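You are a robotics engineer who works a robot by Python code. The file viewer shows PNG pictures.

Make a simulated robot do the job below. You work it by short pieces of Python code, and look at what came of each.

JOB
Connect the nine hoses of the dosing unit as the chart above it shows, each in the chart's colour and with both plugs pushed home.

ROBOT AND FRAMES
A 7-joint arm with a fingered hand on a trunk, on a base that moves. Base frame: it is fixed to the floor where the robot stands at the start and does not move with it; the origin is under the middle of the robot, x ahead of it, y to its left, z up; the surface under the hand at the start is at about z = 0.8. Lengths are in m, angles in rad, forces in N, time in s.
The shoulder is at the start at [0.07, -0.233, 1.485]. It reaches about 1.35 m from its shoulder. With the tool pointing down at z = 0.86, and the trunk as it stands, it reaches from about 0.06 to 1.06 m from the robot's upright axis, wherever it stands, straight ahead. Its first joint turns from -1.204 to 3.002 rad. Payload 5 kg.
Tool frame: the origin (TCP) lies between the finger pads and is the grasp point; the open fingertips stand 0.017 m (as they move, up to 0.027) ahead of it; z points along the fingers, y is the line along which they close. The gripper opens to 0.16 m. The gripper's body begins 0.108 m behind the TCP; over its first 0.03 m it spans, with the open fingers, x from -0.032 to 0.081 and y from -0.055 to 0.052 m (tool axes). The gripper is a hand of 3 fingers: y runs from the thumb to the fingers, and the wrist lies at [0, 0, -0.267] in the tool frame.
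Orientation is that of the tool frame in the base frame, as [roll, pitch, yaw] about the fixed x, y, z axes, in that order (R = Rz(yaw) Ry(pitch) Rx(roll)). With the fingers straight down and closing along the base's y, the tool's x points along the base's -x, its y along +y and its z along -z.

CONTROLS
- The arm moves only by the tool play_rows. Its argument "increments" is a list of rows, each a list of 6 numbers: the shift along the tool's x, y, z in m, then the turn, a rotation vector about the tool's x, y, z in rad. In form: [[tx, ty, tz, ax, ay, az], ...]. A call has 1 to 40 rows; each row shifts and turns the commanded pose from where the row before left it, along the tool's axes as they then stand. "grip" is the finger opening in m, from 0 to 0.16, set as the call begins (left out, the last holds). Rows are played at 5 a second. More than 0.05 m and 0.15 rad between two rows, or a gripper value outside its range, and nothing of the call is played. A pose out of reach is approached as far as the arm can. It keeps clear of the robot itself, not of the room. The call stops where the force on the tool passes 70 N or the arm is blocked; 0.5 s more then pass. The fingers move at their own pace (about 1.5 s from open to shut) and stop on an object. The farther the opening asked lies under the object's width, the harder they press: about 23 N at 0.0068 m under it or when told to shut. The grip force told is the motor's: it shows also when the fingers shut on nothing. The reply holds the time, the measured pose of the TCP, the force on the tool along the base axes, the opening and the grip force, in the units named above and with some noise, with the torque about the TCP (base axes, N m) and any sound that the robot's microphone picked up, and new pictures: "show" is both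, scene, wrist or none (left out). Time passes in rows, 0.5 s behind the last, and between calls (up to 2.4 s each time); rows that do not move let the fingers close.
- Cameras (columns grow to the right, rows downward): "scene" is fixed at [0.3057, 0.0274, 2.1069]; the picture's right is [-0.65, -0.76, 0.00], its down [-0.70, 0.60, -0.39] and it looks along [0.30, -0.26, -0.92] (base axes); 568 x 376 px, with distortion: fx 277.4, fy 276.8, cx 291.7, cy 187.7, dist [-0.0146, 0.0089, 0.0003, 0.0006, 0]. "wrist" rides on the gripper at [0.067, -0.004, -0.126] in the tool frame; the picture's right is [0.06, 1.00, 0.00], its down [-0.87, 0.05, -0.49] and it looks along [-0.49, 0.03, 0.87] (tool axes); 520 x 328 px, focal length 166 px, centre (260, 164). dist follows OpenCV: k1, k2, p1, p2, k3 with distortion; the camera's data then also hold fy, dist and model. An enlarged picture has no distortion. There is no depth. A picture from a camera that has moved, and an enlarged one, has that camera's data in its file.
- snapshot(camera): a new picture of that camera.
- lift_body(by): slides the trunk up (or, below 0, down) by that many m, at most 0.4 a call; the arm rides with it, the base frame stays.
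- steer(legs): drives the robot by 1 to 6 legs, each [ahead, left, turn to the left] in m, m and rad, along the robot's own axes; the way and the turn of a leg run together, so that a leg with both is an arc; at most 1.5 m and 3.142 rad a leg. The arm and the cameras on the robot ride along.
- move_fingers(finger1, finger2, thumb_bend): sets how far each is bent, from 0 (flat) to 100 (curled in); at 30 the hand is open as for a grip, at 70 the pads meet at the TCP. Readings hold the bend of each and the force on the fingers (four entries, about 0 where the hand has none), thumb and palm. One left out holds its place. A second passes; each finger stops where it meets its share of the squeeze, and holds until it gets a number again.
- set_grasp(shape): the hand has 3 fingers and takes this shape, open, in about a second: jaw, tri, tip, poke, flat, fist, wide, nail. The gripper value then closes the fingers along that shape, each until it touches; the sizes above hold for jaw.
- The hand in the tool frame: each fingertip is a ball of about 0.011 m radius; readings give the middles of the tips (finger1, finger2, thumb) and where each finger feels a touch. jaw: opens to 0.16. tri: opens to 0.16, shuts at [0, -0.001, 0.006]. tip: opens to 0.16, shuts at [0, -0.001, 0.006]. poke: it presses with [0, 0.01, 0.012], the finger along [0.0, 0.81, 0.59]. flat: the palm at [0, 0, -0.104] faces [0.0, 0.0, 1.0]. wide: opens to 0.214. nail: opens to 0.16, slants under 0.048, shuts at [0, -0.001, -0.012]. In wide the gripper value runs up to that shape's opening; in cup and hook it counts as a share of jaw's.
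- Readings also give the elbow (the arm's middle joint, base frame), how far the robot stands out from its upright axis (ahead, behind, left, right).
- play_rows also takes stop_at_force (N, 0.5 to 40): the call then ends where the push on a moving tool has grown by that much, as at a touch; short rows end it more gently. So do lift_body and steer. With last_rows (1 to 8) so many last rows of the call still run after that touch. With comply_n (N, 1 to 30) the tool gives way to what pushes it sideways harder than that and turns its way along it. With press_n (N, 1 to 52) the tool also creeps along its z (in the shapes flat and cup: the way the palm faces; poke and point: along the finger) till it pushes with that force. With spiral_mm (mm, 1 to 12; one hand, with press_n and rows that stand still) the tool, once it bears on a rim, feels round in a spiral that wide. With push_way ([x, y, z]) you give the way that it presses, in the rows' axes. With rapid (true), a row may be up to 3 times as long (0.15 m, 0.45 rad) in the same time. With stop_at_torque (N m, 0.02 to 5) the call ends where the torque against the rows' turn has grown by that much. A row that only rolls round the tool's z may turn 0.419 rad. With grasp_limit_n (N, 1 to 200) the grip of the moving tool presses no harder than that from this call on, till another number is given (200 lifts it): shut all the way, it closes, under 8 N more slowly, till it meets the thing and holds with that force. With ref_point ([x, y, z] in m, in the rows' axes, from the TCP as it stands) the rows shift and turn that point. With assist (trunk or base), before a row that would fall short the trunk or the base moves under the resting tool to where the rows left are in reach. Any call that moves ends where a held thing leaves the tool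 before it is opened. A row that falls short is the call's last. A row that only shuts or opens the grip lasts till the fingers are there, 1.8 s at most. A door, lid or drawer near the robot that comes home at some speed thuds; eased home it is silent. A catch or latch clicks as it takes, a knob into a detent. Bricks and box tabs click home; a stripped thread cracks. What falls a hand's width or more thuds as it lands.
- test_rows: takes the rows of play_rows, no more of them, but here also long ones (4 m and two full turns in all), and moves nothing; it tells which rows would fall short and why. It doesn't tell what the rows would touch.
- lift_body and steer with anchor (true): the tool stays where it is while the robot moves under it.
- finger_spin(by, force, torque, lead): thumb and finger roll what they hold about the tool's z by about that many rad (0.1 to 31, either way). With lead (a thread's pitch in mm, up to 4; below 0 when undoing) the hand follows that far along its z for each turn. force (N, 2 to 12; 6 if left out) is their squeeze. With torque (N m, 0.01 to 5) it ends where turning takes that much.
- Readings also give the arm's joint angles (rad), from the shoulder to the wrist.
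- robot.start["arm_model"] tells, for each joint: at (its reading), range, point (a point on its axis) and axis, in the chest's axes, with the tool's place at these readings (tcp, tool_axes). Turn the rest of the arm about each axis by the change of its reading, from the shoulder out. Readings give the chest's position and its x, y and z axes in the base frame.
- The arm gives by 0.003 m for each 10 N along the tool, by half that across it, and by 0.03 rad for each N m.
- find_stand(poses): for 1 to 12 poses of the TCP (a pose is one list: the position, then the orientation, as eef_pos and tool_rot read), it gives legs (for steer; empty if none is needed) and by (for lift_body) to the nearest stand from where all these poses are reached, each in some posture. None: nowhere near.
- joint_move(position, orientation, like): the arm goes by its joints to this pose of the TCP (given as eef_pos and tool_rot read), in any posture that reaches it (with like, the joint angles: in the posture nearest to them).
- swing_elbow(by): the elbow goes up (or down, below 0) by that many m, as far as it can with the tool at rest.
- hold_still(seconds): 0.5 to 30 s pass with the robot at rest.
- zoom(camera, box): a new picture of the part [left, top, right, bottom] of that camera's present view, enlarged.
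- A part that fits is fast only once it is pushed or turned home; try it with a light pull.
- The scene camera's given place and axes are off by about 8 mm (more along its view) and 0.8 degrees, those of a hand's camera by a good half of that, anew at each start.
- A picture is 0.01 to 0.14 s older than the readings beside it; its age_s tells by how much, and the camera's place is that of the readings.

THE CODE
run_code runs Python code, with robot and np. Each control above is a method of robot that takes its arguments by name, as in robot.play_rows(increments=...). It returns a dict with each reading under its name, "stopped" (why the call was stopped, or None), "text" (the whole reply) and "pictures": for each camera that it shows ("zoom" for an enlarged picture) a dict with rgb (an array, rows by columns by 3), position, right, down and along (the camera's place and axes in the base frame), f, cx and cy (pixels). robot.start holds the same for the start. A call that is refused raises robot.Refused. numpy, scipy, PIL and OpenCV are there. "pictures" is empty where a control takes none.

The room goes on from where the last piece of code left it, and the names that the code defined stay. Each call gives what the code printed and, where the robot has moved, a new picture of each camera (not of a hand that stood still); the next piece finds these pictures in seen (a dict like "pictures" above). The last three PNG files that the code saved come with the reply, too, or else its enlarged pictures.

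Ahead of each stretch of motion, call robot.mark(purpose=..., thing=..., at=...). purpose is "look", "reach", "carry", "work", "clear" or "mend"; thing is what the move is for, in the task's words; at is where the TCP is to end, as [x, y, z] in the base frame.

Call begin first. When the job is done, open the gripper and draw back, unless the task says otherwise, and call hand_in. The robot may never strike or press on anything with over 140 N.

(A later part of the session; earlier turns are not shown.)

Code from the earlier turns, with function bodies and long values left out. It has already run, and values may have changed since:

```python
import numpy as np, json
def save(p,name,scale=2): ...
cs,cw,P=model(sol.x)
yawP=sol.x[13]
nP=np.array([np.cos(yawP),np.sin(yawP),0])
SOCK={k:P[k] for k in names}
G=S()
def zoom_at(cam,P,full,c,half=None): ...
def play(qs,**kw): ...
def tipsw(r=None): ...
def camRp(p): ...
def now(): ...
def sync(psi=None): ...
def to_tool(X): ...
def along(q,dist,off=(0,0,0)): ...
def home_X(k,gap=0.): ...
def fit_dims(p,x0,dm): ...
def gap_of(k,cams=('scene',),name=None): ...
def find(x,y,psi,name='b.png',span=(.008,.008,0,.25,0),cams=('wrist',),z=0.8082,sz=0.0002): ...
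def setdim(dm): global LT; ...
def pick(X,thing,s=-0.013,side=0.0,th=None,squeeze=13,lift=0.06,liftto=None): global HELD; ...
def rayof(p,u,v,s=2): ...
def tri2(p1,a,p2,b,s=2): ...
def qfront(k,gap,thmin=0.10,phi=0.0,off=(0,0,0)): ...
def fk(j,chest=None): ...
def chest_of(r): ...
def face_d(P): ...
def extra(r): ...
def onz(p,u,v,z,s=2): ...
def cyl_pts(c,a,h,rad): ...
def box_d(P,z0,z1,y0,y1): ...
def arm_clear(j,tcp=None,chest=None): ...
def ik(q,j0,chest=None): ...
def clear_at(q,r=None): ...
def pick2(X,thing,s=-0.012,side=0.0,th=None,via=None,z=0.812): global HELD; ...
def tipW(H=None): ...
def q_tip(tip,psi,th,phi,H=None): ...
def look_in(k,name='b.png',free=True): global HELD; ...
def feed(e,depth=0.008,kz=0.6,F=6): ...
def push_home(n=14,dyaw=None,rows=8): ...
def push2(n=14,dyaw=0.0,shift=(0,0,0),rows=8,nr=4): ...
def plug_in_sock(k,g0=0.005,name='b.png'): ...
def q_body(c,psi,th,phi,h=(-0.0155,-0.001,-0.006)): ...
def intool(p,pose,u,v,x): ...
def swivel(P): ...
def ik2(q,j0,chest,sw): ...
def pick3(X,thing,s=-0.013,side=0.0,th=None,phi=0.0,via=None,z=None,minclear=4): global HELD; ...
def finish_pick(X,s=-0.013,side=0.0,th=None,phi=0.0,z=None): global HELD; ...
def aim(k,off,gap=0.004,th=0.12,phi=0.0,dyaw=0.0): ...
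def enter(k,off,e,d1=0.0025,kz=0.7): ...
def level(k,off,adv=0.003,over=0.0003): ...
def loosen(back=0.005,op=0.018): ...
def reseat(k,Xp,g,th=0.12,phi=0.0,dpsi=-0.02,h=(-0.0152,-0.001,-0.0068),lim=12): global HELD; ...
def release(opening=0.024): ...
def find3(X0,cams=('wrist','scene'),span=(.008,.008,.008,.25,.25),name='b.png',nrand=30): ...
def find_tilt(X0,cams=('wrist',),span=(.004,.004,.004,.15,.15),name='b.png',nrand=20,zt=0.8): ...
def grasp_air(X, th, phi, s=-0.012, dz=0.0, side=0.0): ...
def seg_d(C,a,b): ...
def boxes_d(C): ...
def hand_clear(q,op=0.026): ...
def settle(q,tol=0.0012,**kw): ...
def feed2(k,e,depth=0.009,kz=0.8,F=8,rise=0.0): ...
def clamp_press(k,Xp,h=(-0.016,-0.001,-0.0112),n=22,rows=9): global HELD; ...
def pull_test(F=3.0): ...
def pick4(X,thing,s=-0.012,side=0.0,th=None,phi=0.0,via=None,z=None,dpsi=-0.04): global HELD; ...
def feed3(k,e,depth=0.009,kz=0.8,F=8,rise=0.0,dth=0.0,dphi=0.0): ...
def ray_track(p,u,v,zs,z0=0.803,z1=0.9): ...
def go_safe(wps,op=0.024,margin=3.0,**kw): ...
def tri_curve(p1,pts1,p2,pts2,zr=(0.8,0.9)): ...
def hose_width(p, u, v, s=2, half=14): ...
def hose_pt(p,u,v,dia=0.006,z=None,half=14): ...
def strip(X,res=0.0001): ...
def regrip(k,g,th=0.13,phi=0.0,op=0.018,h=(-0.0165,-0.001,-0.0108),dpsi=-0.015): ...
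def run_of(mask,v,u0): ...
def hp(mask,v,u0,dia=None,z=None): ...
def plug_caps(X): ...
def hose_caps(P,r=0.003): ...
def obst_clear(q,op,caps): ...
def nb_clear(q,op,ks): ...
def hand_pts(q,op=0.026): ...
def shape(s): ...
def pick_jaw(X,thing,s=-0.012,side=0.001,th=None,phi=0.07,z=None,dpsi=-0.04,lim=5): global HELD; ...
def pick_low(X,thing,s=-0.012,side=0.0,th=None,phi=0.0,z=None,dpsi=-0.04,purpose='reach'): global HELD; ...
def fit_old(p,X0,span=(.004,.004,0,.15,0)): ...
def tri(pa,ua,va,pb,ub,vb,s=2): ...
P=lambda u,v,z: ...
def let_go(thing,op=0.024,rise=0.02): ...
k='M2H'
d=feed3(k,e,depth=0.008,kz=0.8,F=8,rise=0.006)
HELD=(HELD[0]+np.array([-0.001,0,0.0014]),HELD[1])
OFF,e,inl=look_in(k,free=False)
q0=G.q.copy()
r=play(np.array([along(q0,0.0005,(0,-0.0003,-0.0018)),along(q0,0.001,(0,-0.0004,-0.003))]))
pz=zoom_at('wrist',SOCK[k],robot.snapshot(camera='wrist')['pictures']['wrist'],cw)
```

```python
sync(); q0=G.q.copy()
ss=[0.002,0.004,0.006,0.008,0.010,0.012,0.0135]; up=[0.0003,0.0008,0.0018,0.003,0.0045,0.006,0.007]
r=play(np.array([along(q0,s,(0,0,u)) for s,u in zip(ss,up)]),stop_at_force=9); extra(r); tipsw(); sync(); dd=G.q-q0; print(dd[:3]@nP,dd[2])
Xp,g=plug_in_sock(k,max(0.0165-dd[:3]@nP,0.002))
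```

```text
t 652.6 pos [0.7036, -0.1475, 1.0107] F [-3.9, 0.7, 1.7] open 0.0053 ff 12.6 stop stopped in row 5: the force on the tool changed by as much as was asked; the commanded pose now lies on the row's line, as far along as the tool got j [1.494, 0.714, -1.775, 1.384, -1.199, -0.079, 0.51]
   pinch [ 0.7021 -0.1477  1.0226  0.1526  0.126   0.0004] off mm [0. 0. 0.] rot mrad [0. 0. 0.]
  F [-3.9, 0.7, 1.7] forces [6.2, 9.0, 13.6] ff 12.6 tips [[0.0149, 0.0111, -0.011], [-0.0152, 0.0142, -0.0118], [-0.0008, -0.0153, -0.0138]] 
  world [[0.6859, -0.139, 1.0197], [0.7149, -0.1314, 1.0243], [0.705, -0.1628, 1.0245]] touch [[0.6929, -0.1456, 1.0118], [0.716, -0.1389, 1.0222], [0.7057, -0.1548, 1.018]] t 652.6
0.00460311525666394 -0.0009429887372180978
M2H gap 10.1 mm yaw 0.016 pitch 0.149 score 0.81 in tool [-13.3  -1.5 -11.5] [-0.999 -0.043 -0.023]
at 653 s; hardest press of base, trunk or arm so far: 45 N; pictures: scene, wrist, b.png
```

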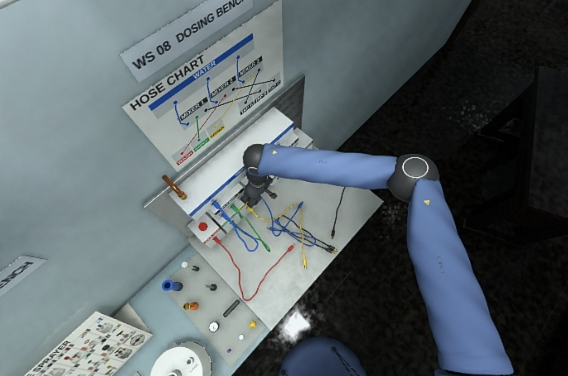

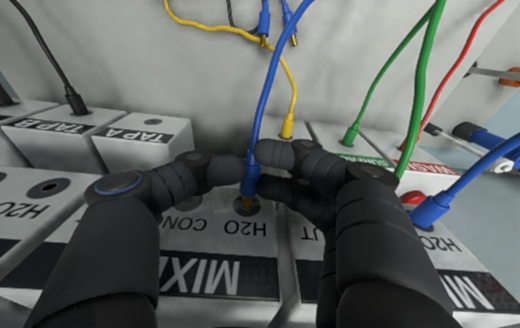

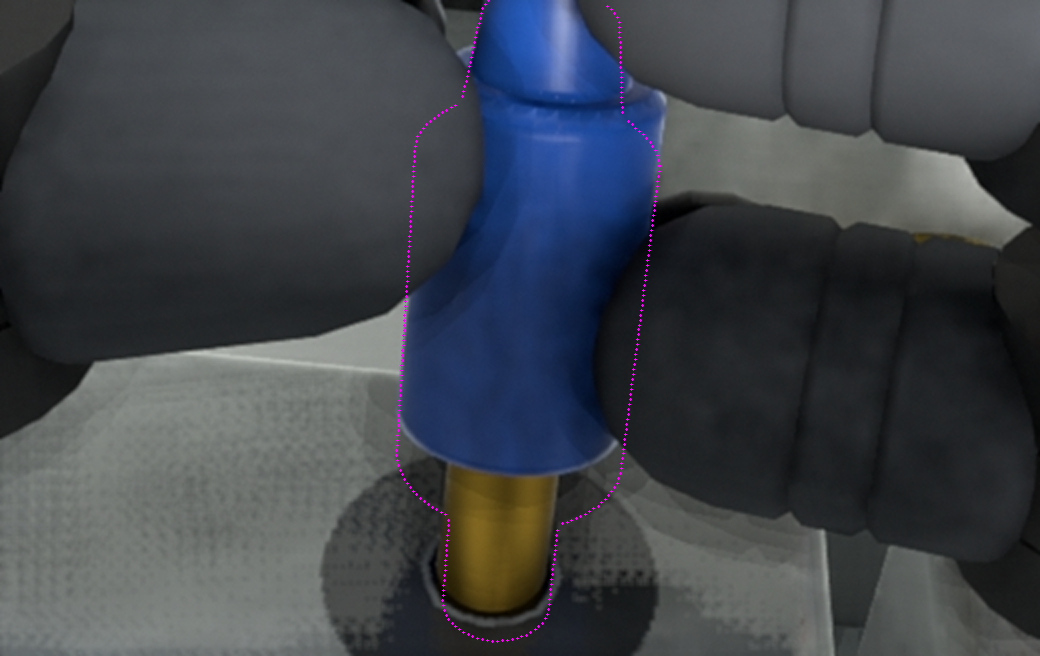

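```python
r=push2(6,shift=[0,0,0.008],rows=7,nr=5)
Xp,g=plug_in_sock(k,0.007)
```

```text
press went in -1.5 left -0.2 up 7.0 | stop: None [-6.06, -0.23, -3.27] [-0.02, 0.02, -0.02] [ 0.7   -0.148  1.029  0.155  0.122  0.   ]
  F [-6.3, -1.0, -3.5] forces [8.3, 5.4, 11.4] ff 13.0 tips [[0.0151, 0.0099, -0.0123], [-0.0152, 0.0142, -0.0118], [-0.0008, -0.0153, -0.0138]] 
  world [[0.6846, -0.1399, 1.0264], [0.7137, -0.131, 1.0295], [0.7039, -0.1624, 1.0298]] touch [[0.6903, -0.1455, 1.0183], [0.7151, -0.1389, 1.026], [0.7059, -0.1546, 1.0221]] t 654.4
M2H gap 12.4 mm yaw 0.026 pitch 0.102 score 0.90 in tool [-11.6  -1.4  -5.7] [-0.999 -0.034  0.019]
at 655 s; hardest press of base, trunk or arm so far: 45 N; pictures: scene, wrist, b.png
```

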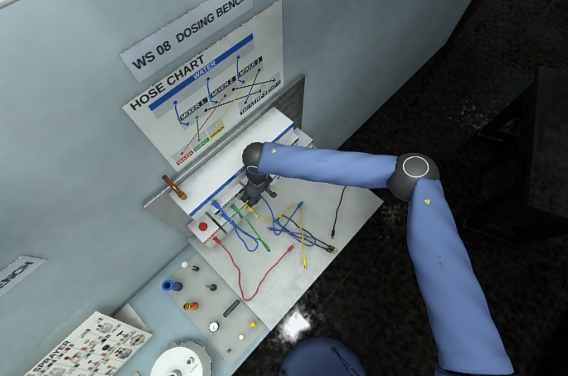

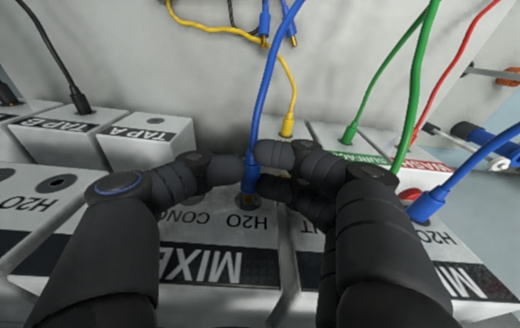

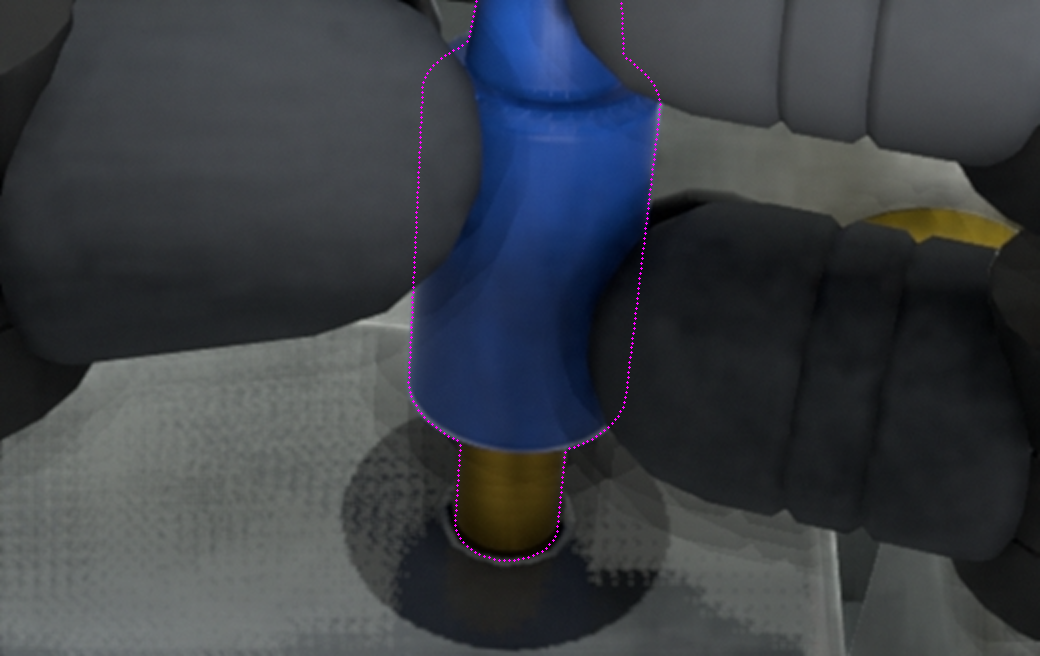

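```python
HELD=to_tool(Xp)
r=push2(9,shift=[0,0,-0.003],rows=7,nr=4)
Xp,g=plug_in_sock(k,0.006)
```

```text
press went in 2.0 left -0.8 up -1.8 | stop: None [-8.47, -0.99, -0.01] [0.0, -0.12, 0.0] [ 0.702 -0.148  1.028  0.153  0.126  0.   ]
  F [-9.5, -1.0, -0.2] forces [7.7, 7.7, 13.0] ff 13.0 tips [[0.0151, 0.0099, -0.0123], [-0.0153, 0.0132, -0.0121], [-0.0008, -0.0153, -0.0138]] 
  world [[0.6872, -0.141, 1.024], [0.7166, -0.1331, 1.0276], [0.7065, -0.1635, 1.0275]] touch [[0.6936, -0.1479, 1.0169], [0.7167, -0.1397, 1.0243], [0.7081, -0.1555, 1.0198]] t 656.4
M2H gap 8.2 mm yaw 0.038 pitch 0.088 score 0.74 in tool [-14.2  -1.6  -8.2] [-0.999 -0.02   0.037]
at 656 s; hardest press of base, trunk or arm so far: 45 N; pictures: scene, wrist, b.png
```

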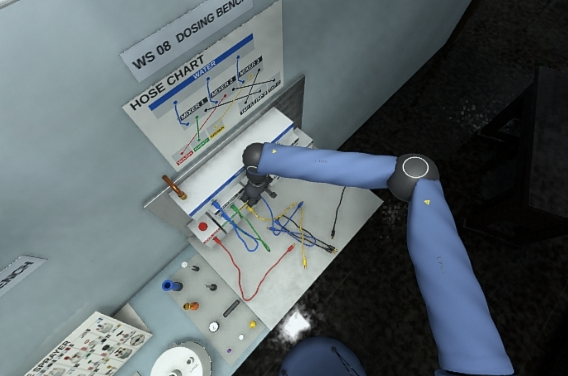

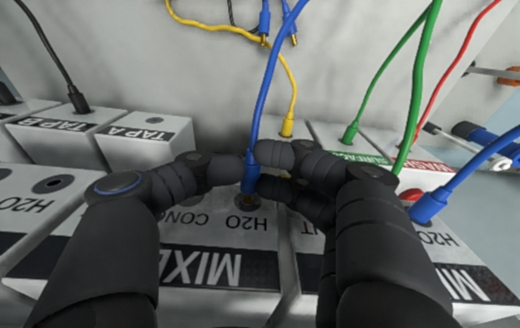

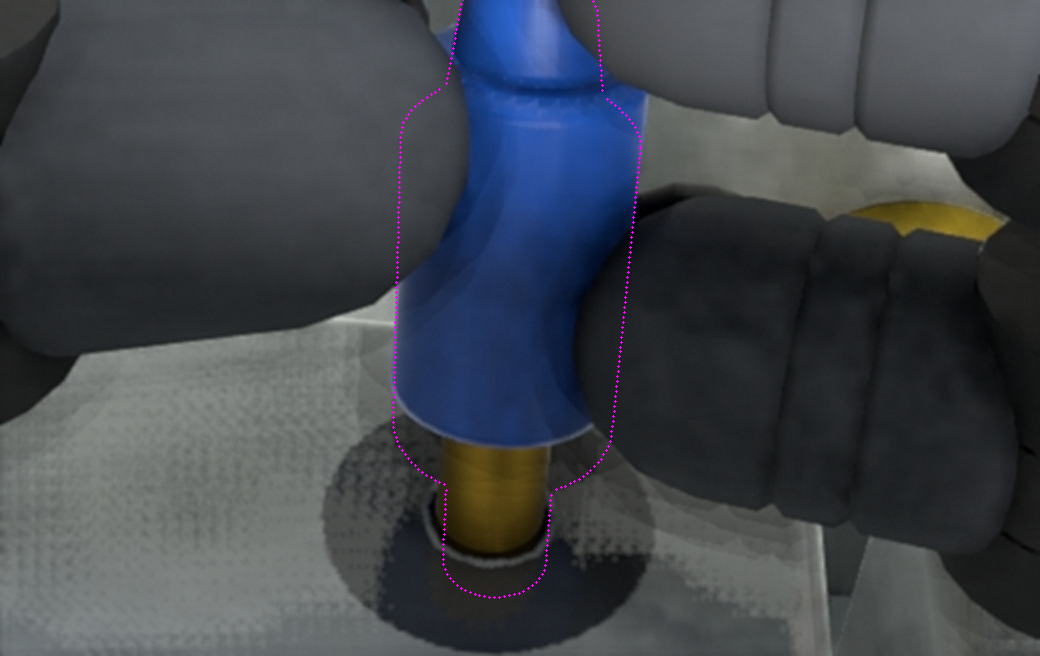

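```python
Xp,g=plug_in_sock(k,0.012,name=None); HELD=to_tool(Xp)
r=push2(13,shift=[0,0,0.004],rows=7,nr=4)
Xp,g=plug_in_sock(k,0.008)
```

```text
M2H gap 10.5 mm yaw 0.025 pitch 0.165 score 0.94 in tool [-11.6  -1.5  -6. ] [-0.999 -0.033 -0.039]
press went in 2.6 left 0.7 up 3.1 | stop: None [-9.38, -1.57, -2.29] [0.04, -0.02, -0.04] [ 0.705 -0.147  1.031  0.153  0.124  0.001]
  F [-9.7, -2.0, -2.1] forces [7.7, 6.0, 13.0] ff 12.7 tips [[0.0151, 0.0099, -0.0123], [-0.0153, 0.0132, -0.0121], [-0.0008, -0.0153, -0.0138]] 
  world [[0.6899, -0.1402, 1.028], [0.7193, -0.1323, 1.0314], [0.7092, -0.1627, 1.0314]] touch [[0.6962, -0.1465, 1.02], [0.7186, -0.1399, 1.0265], [0.7114, -0.155, 1.0229]] t 657.9
M2H gap 10.2 mm yaw 0.037 pitch 0.073 score 0.83 in tool [-9.2 -1.5 -5.7] [-0.998 -0.021  0.051]
at 658 s; hardest press of base, trunk or arm so far: 45 N; pictures: scene, wrist, b.png
```

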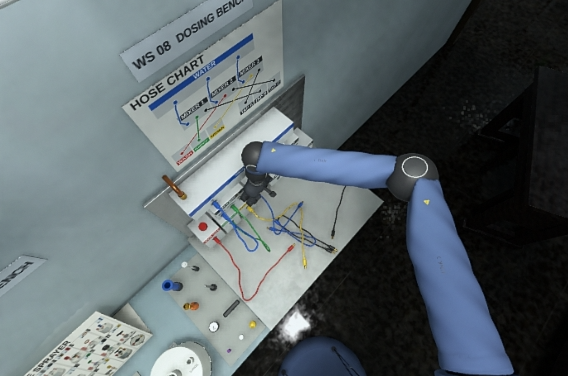

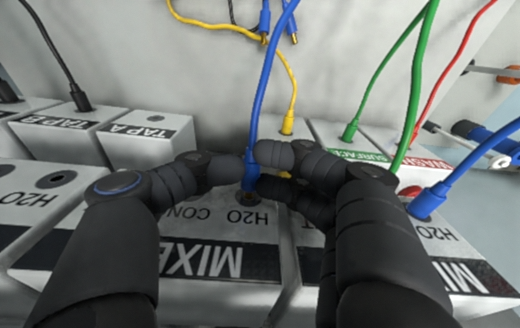

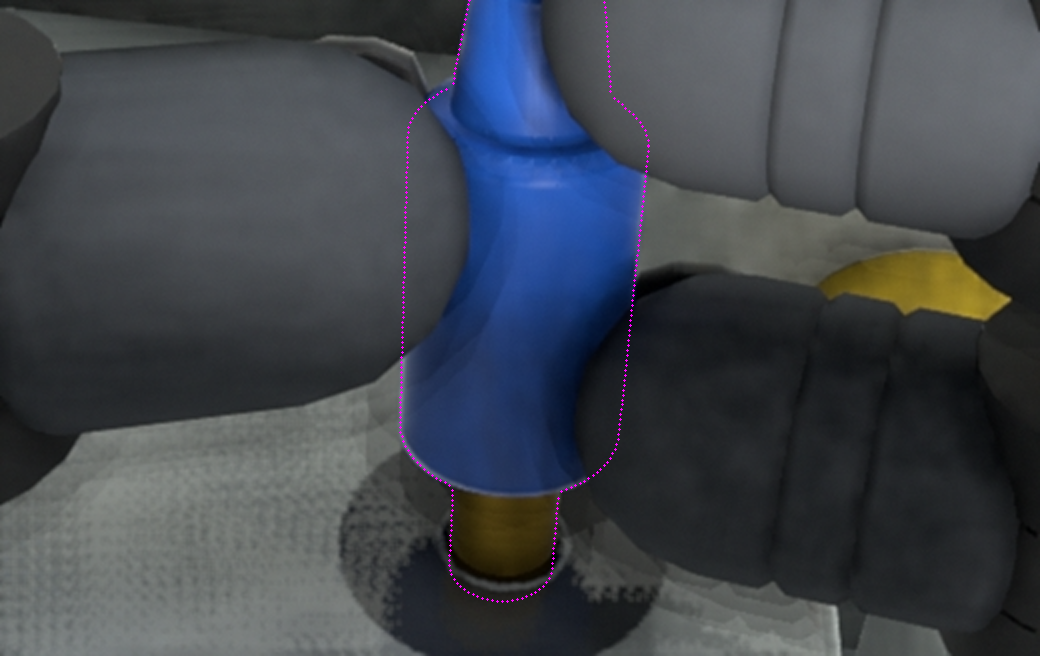

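```python
HELD=to_tool(Xp); sync(); q0=G.q.copy()
r=play(np.array([along(q0,-0.002),along(q0,-0.004,(0,0,-0.001)),along(q0,-0.0045,(0,-0.0003,-0.0025)),along(q0,-0.0045,(0,-0.0003,-0.0025)),along(q0,-0.0045,(0,-0.0003,-0.0025))])); extra(r); print(r.get('mean force')); sync(); print((G.q-q0).round(4))
Xp,g=plug_in_sock(k,0.010)
```

```text
t 659.0 pos [0.707, -0.1471, 1.0168] F [0.3, -1.6, 1.9] open 0.0046 ff 12.6 stop None j [1.499, 0.712, -1.766, 1.379, -1.21, -0.075, 0.508]
   pinch [ 0.7055 -0.1473  1.0287  0.1528  0.126   0.0016] off mm [5.3 0.7 0.6] rot mrad [ 1.  -2.  -0.4]
[-0.44, -1.54, 2.27]
[-0.0004  0.0004 -0.0013 -0.      0.002   0.0011]
M2H gap 10.2 mm yaw 0.029 pitch 0.103 score 0.86 in tool [-9.6 -1.9 -6.2] [-0.999 -0.029  0.023]
at 659 s; hardest press of base, trunk or arm so far: 45 N; pictures: scene, wrist, b.png
```

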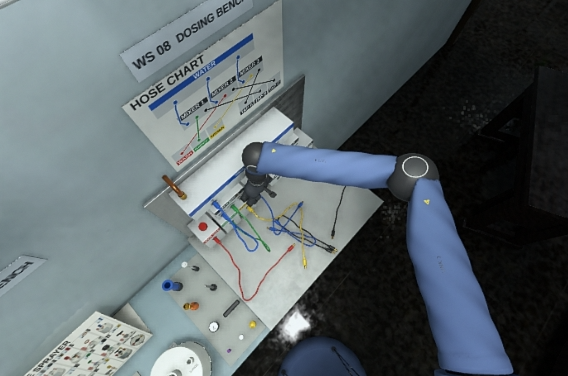

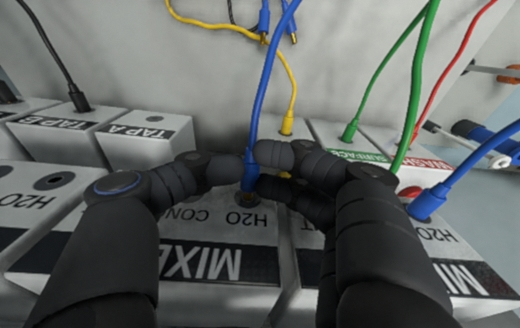

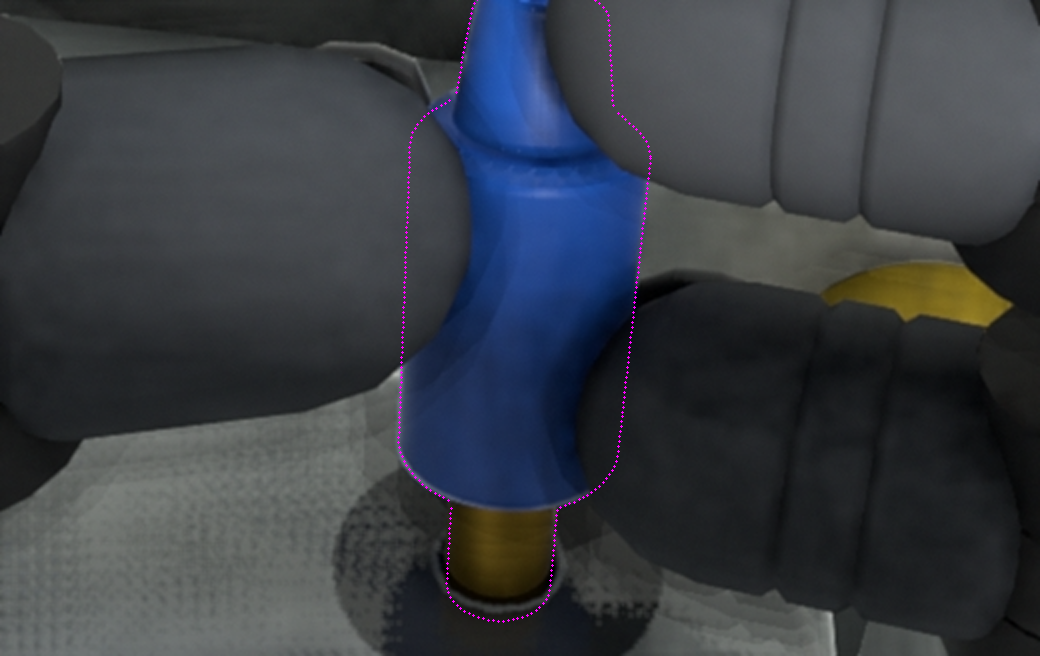

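```python
HELD=to_tool(Xp)
r=robot.play_rows(increments=[[0]*6]*2,grip=0.0,grasp_limit_n=20); G.last=r
r=push2(14,shift=[0,-0.0008,0.001],rows=7,nr=2)
Xp,g=plug_in_sock(k,0.007)
```

```text
press went in -0.2 left -2.1 up 0.2 | stop: None [-14.7, -0.7, 0.61] [0.06, -0.11, -0.04] [ 0.704 -0.149  1.029  0.157  0.124  0.   ]
  F [-15.2, -1.2, 0.1] forces [9.8, 12.0, 19.0] ff 20.5 tips [[0.0152, 0.011, -0.0104], [-0.0153, 0.0132, -0.0121], [-0.0005, -0.0161, -0.0124]] 
  world [[0.6892, -0.1385, 1.0236], [0.7186, -0.1316, 1.029], [0.7086, -0.1629, 1.0275]] touch [[0.6959, -0.1462, 1.0172], [0.7169, -0.1387, 1.0229], [0.7084, -0.1543, 1.0203]] t 661.1
M2H gap 8.3 mm yaw -0.008 pitch -0.212 score 0.51 in tool [-13.   -0.  -13.1] [-0.942 -0.069  0.33 ]
at 661 s; hardest press of base, trunk or arm so far: 45 N; pictures: scene, wrist, b.png
```

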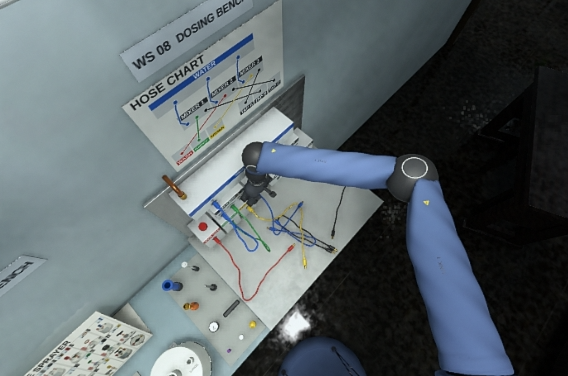

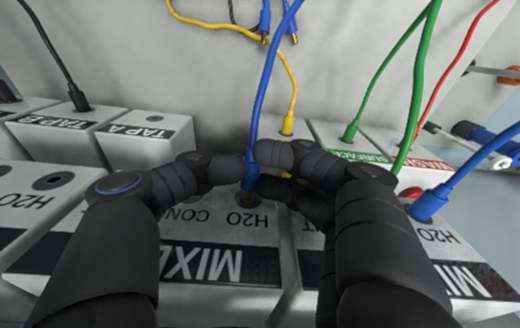

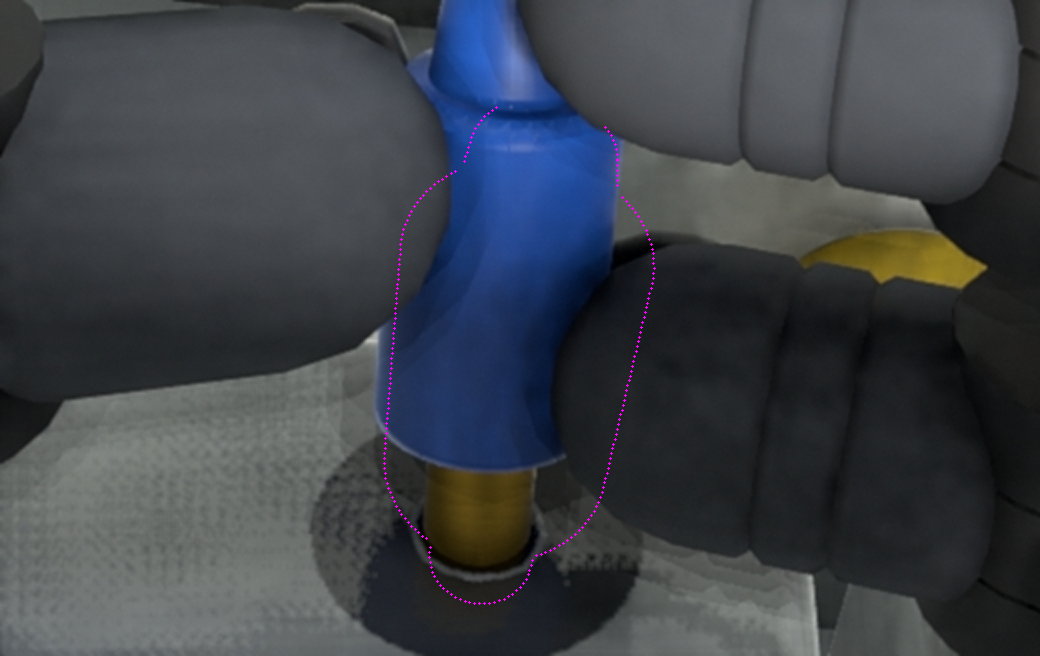

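```python
def touch_axis(r=None):
    r=r or G.last; pT,RT=now(); T=[None if c is None else pT+RT@np.array(c) for c in r['touch']]
    out=[(round(float((t-SOCK[k])@nP*1000),1),round(float((t-SOCK[k])[2]*1000),1)) for t in T if t is not None]; print('touch (in,up) mm',out)
touch_axis()
HELD=(np.array([-0.0096,-0.0015,-0.004]),np.array([-0.99,-0.03,-0.1]))
r=robot.play_rows(increments=[[*map(float,G.R.T@(-nP*0.002)),0,0,0],[0]*6],grip=0.0,grasp_limit_n=12); G.last=r
r=push2(7,shift=[0,0,0.0065],rows=7,nr=5); touch_axis()
Xp,g=plug_in_sock(k,0.009)
```

```text
touch (in,up) mm [(-43.1, -7.8), (-21.6, -2.0), (-31.5, -4.7)]
press went in -0.9 left 0.7 up 3.0 | stop: None [-5.54, -1.25, -3.08] [0.03, 0.05, -0.03] [ 0.703 -0.148  1.033  0.155  0.119  0.002]
  F [-5.7, -1.5, -3.6] forces [7.0, 5.5, 12.2] ff 12.1 tips [[0.0154, 0.01, -0.0119], [-0.0155, 0.0142, -0.0113], [-0.0005, -0.0159, -0.012]] 
  world [[0.6881, -0.1401, 1.0303], [0.7178, -0.1312, 1.0334], [0.7076, -0.1632, 1.0323]] touch [[0.6949, -0.1466, 1.0229], [0.7203, -0.1399, 1.025], [0.7094, -0.1549, 1.0244]] t 663.4
touch (in,up) mm [(-44.2, -3.9), (-18.2, -1.8), (-30.5, -2.4)]
M2H gap 12.0 mm yaw 0.059 pitch 0.078 score 0.85 in tool [-8.7 -1.6 -3.4] [-0.999 -0.     0.041]
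at 663 s; hardest press of base, trunk or arm so far: 45 N; pictures: scene, wrist, b.png
```

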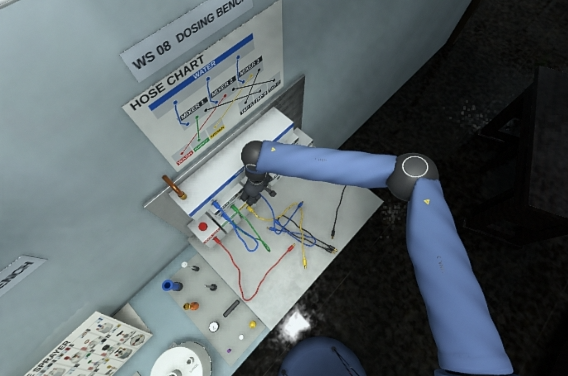

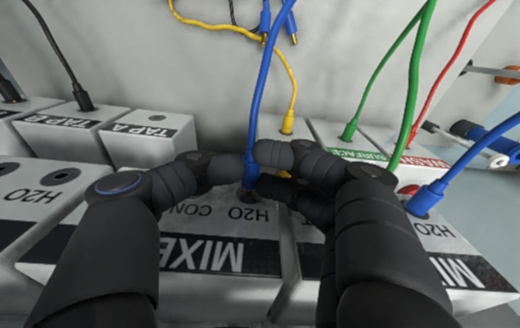

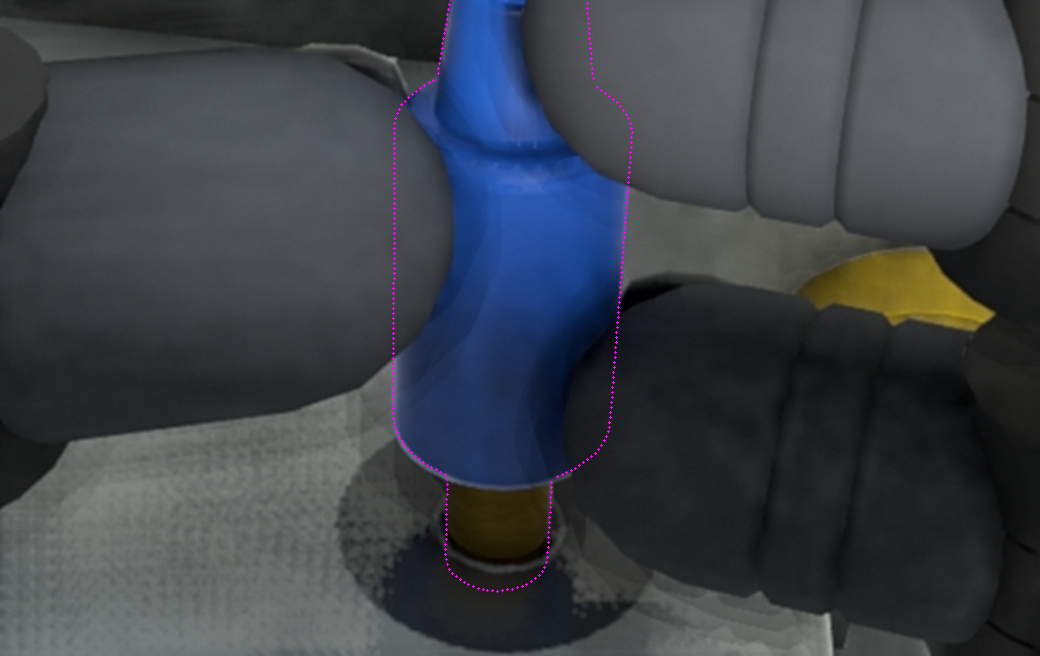

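```python
HELD=to_tool(Xp)
r=push2(10,shift=[0,-0.0005,-0.0012],rows=7,nr=2); touch_axis()
Xp,g=plug_in_sock(k,0.008)
```

```text
press went in 4.1 left -0.4 up 0.2 | stop: None [-7.36, -0.05, -0.77] [0.01, 0.04, 0.04] [ 0.707 -0.148  1.033  0.156  0.122 -0.001]
  F [-4.2, 0.7, -0.4] forces [6.5, 6.1, 11.5] ff 11.7 tips [[0.0154, 0.01, -0.0119], [-0.0155, 0.0142, -0.0113], [-0.0005, -0.0159, -0.012]] 
  world [[0.6919, -0.1393, 1.031], [0.7216, -0.1304, 1.0342], [0.7115, -0.1625, 1.0331]] touch [[0.6986, -0.1455, 1.0229], [0.7235, -0.1381, 1.0265], [0.7124, -0.154, 1.0239]] t 665.1
touch (in,up) mm [(-40.2, -4.5), (-14.7, -0.8), (-27.2, -3.5)]
M2H gap 10.4 mm yaw 0.054 pitch 0.069 score 0.78 in tool [-6.2 -1.5 -3.9] [-0.999 -0.007  0.053]
at 665 s; hardest press of base, trunk or arm so far: 45 N; pictures: scene, wrist, b.png
```

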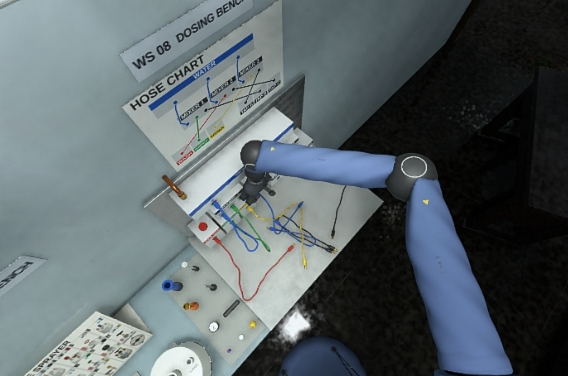

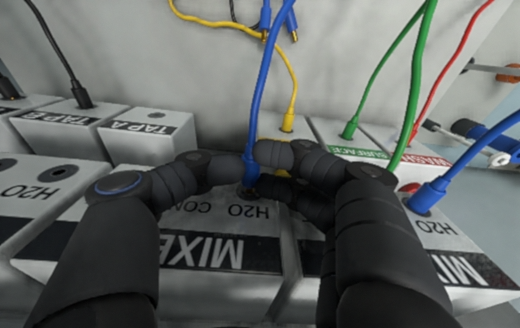

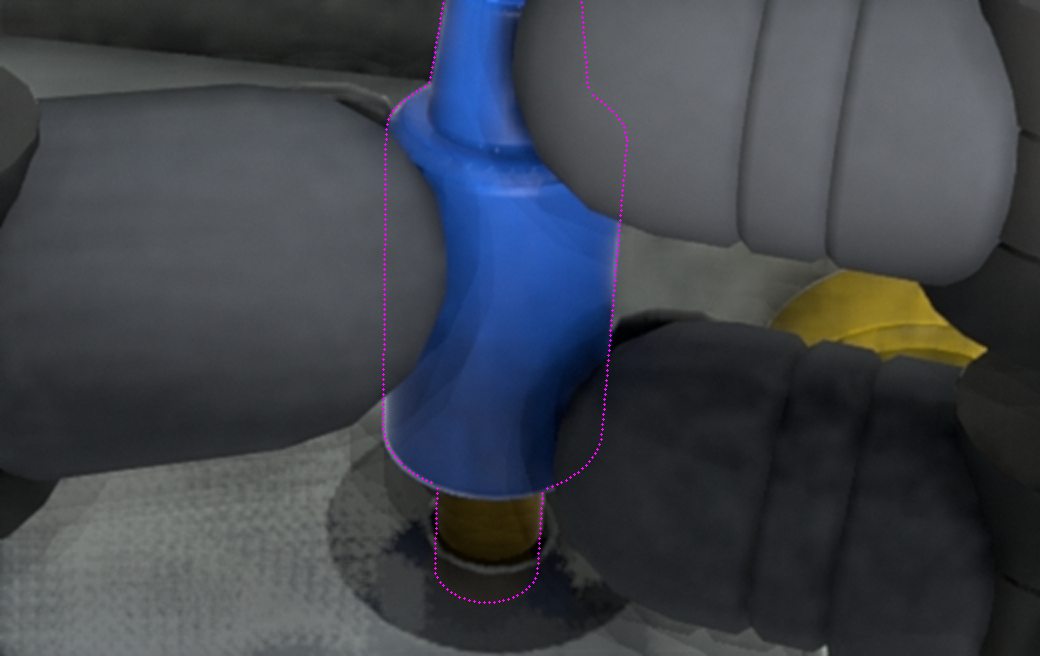

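```python
sync(); q0=G.q.copy()
q1=along(q0,-0.0105,(0,0,-0.0115)); q1[3]=yawP+0.03; q1[4]=0.135
b=along(q0,-0.001)
r=play(np.array([b,b,b+(q1-b)*0.3,b+(q1-b)*0.7,q1]),grip=0.016); extra(r); sync(); print(G.q.round(4))
Xp,g=plug_in_sock(k,0.010)
```

```text
t 666.8 pos [0.7018, -0.1489, 1.0103] F [0.2, 0.5, 0.4] open 0.015 ff 0.0 stop None j [1.485, 0.721, -1.758, 1.391, -1.206, -0.096, 0.539]
   pinch [ 0.7002 -0.1491  1.0222  0.1235  0.133  -0.0006] off mm [3.3 0.2 0.7] rot mrad [ 0.2  2.  -1.7]
[ 0.6983 -0.1492  1.0233  0.1262  0.1307  0.001 ]
M2H gap 9.5 mm yaw 0.015 pitch 0.087 score 0.91 in tool [-17.6  -0.1 -12. ] [-0.999 -0.016  0.043]
at 667 s; hardest press of base, trunk or arm so far: 45 N; pictures: scene, wrist, b.png
```

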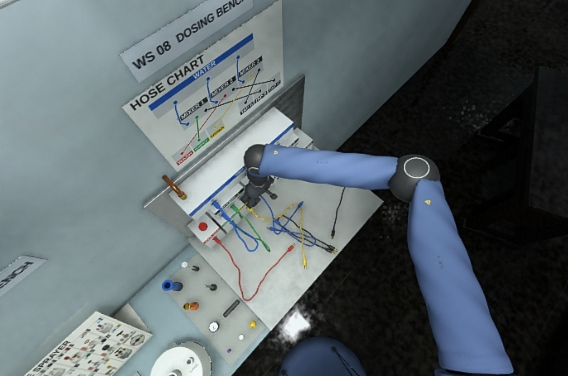

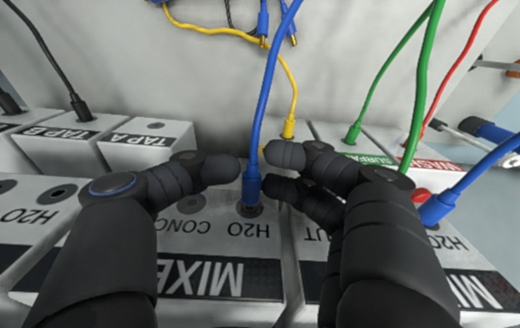

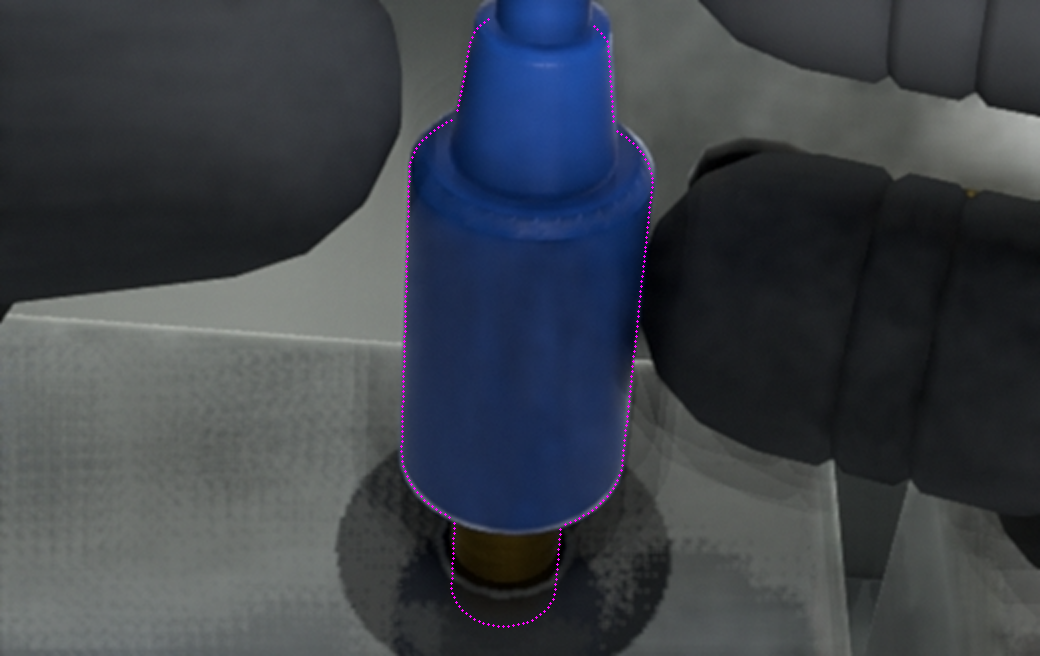

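```python
sync()
r=robot.play_rows(increments=[[-0.0015,0.0005,0.001,0,0,0]]+[[0]*6]*6,grip=0.0,grasp_limit_n=14); G.last=r; tipsw(); extra(r); touch_axis()
print([None if c is None else (np.array(c)*1000).round(1) for c in r['touch']])
Xp,g=plug_in_sock(k,0.010)
```

```text
F [-1.3, -1.7, 0.0] forces [0.9, 5.1, 11.8] ff 14.5 tips [[0.0152, 0.0072, -0.0126], [-0.015, 0.0156, -0.0116], [0.0001, -0.0182, -0.0126]] 
  world [[0.6852, -0.143, 1.0185], [0.7141, -0.131, 1.0215], [0.7032, -0.1664, 1.0205]] touch [[0.694, -0.147, 1.0187], [0.7161, -0.1398, 1.0215], [0.7062, -0.1577, 1.0215]] t 669.0
touch (in,up) mm [(-44.6, -5.0), (-22.0, -2.1), (-33.4, -2.1)]
[array([  7. ,   2.1, -11.7]), array([-15.9,   6.6, -11.5]), array([ -4.1, -10. , -13.1])]
M2H gap 7.9 mm yaw 0.072 pitch 0.032 score 0.78 in tool [-17.2  -1.1 -13.1] [-0.994  0.044  0.1  ]
at 669 s; hardest press of base, trunk or arm so far: 45 N; pictures: scene, wrist, b.png
```

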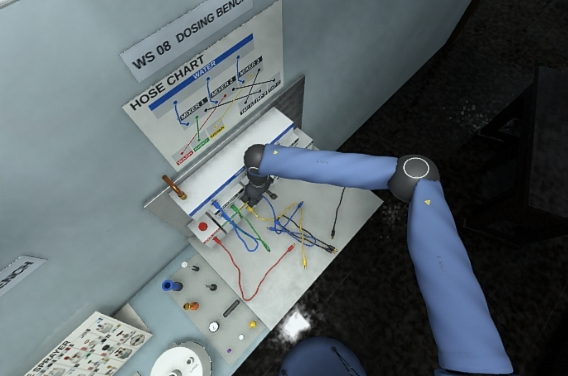

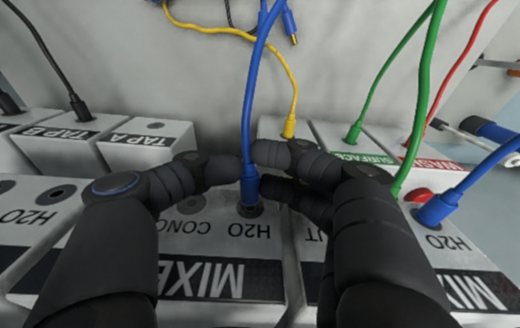

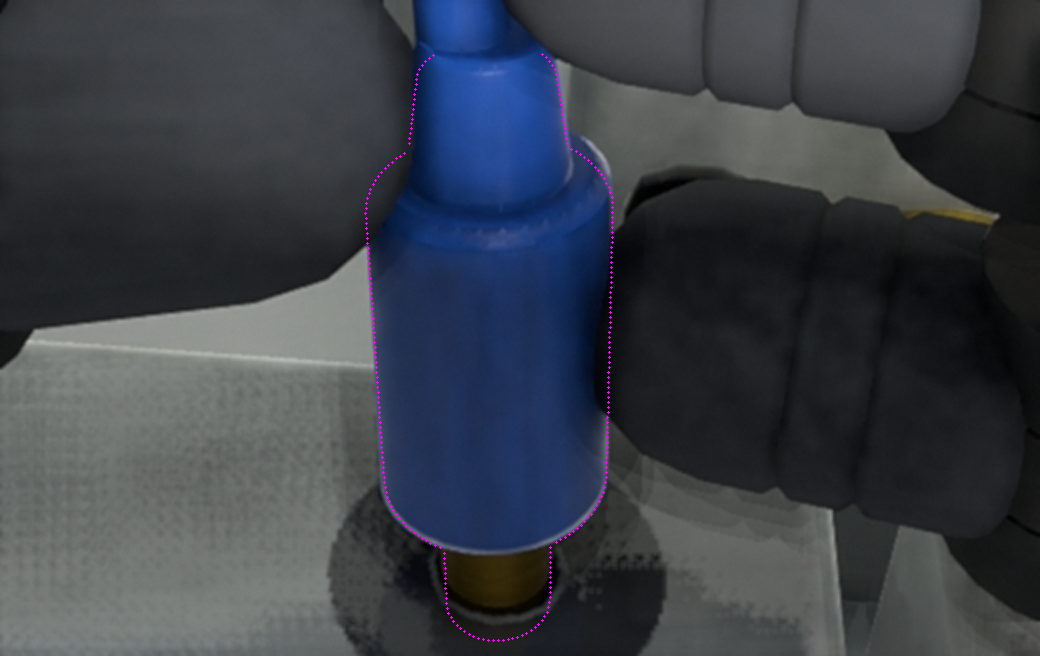

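```python
HELD=to_tool(Xp)
r=robot.play_rows(increments=[[0]*6],grip=0.0,grasp_limit_n=20); G.last=r
r=push2(22,shift=[0,0.0005,0.0035],rows=10,nr=3); touch_axis()
Xp,g=plug_in_sock(k,0.002)
```

```text
press went in 2.5 left 0.4 up 1.1 | stop: None [-20.93, -4.8, -1.49] [0.07, -0.21, -0.2] [ 0.702 -0.149  1.025  0.12   0.132  0.001]
  F [-23.5, -5.8, -0.9] forces [6.2, 8.6, 25.1] ff 20.7 tips [[0.0153, 0.0076, -0.0124], [-0.015, 0.0156, -0.0116], [-0.001, -0.0162, -0.0136]] 
  world [[0.6881, -0.1421, 1.0221], [0.7171, -0.1305, 1.0252], [0.7069, -0.1638, 1.0254]] touch [[0.6952, -0.1464, 1.0232], [0.7168, -0.1391, 1.026], [0.7077, -0.1565, 1.025]] t 671.8
touch (in,up) mm [(-44.1, -3.0), (-21.9, -0.2), (-32.6, -1.2)]
M2H gap 6.0 mm yaw 0.055 pitch 0.030 score 0.86 in tool [-16.7  -1.  -12. ] [-0.994  0.03   0.102]
at 672 s; hardest press of base, trunk or arm so far: 45 N; pictures: scene, wrist, b.png
```

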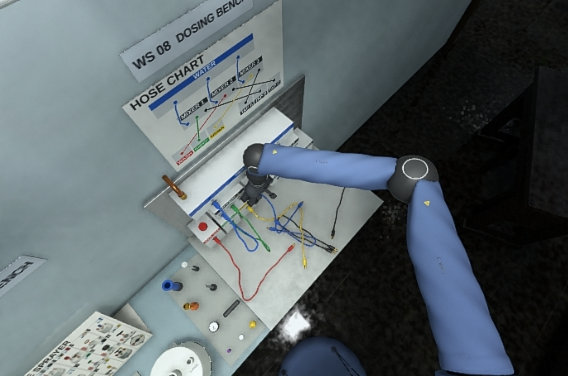

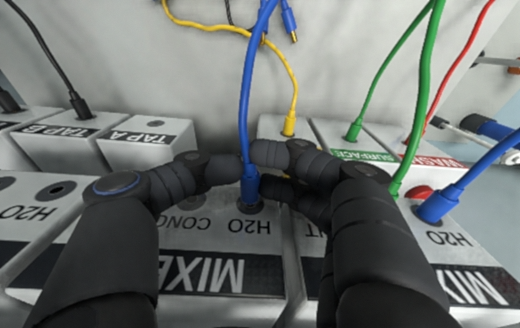

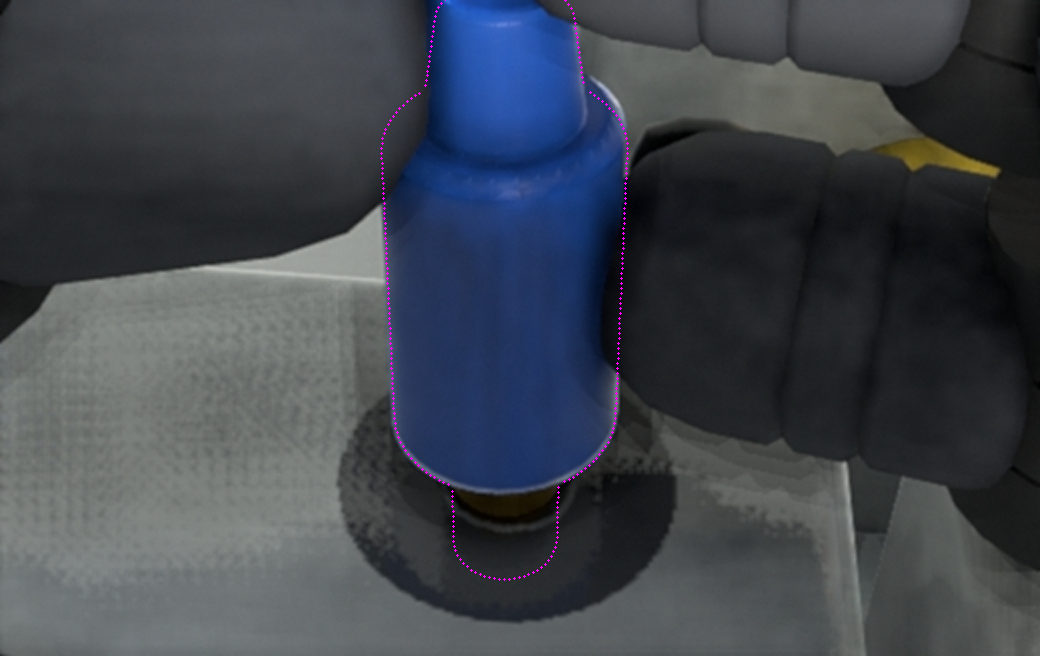

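```python
HELD=to_tool(Xp)
r=push2(16,dyaw=-0.07,shift=[0,0.0003,0.0005],rows=7,nr=4); touch_axis()
Xp,g=plug_in_sock(k,0.004)
```

```text
press went in 2.5 left 1.5 up -0.4 | stop: None [-12.65, -3.47, -2.13] [0.07, -0.09, -0.11] [ 0.705 -0.147  1.024  0.05   0.131  0.002]
  F [-14.5, -2.0, -2.9] forces [4.1, 8.8, 21.1] ff 19.6 tips [[0.0147, 0.0068, -0.012], [-0.015, 0.0156, -0.0116], [-0.001, -0.0162, -0.0136]] 
  world [[0.6907, -0.1402, 1.0224], [0.7198, -0.13, 1.0259], [0.7072, -0.1624, 1.026]] touch [[0.697, -0.1455, 1.0238], [0.7211, -0.1382, 1.026], [0.7092, -0.1554, 1.0259]] t 673.5
touch (in,up) mm [(-39.3, -3.0), (-14.6, -0.8), (-28.1, -0.9)]
M2H gap 1.2 mm yaw 0.025 pitch 0.071 score 0.94 in tool [-16.6  -0.9 -11.1] [-0.996  0.069  0.058]
at 677 s; hardest press of base, trunk or arm so far: 45 N; pictures: scene, wrist, b.png
```

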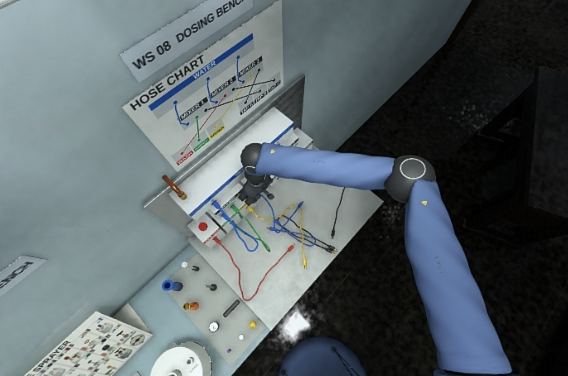

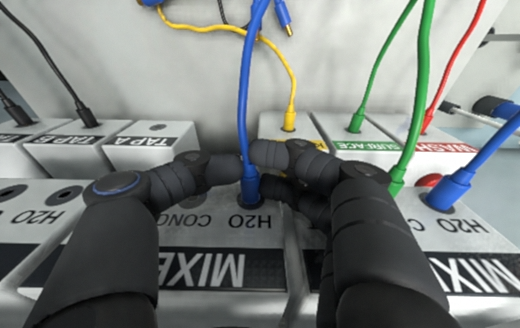

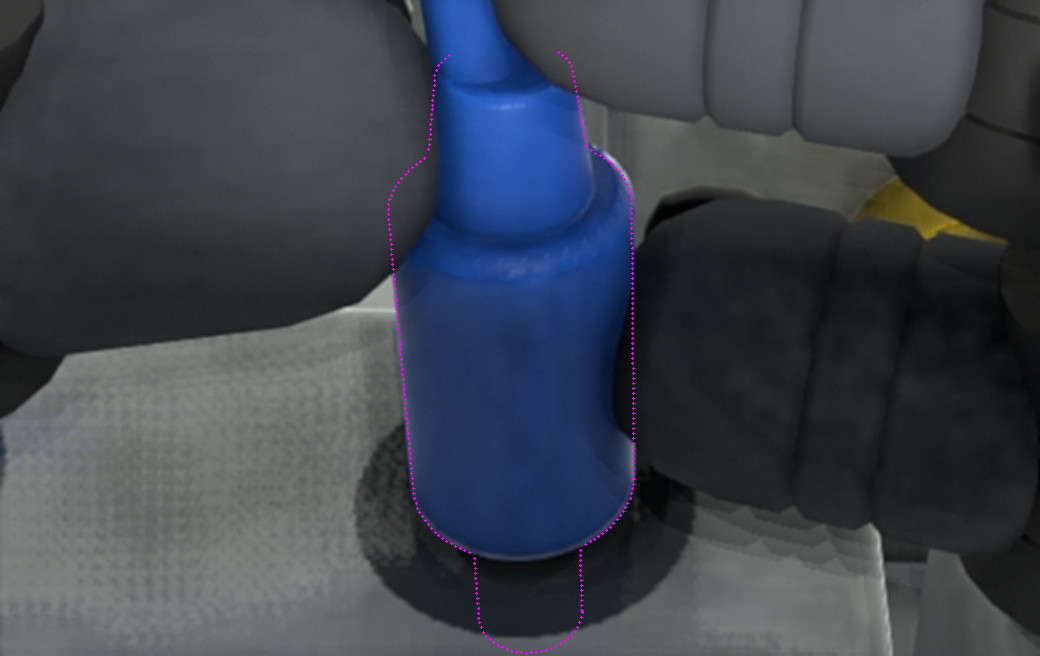

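```python
print([l for l in G.last['text'].split('\n') if 'heard' in l])
HELD=to_tool(Xp)
r=push2(23,dyaw=-0.01,shift=[0,0,-0.0004],rows=7,nr=2); touch_axis()
Xp,g=plug_in_sock(k,0.001)
```

```text
[]
press went in 2.0 left 0.8 up 0.5 | stop: None [-21.51, -2.14, -0.16] [0.01, -0.27, -0.1] [ 0.709 -0.145  1.026  0.039  0.13  -0.001]
   >> ['heard: snap']
  F [-22.5, -2.4, 1.4] forces [6.7, 9.9, 23.5] ff 20.4 tips [[0.0154, 0.0059, -0.0128], [-0.015, 0.0156, -0.0116], [-0.001, -0.0162, -0.0136]] 
  world [[0.695, -0.1398, 1.0223], [0.7249, -0.1289, 1.0251], [0.712, -0.1612, 1.0252]] touch [[0.702, -0.1438, 1.0235], [0.7262, -0.1373, 1.0259], [0.7141, -0.1541, 1.0253]] t 678.8
touch (in,up) mm [(-37.0, -1.8), (-12.3, 0.6), (-25.9, 0.0)]
M2H gap -1.1 mm yaw 0.002 pitch 0.092 score 0.78 in tool [-16.9  -0.8 -10.5] [-0.998  0.058  0.038]
at 679 s; hardest press of base, trunk or arm so far: 45 N; pictures: scene, wrist, b.png
```

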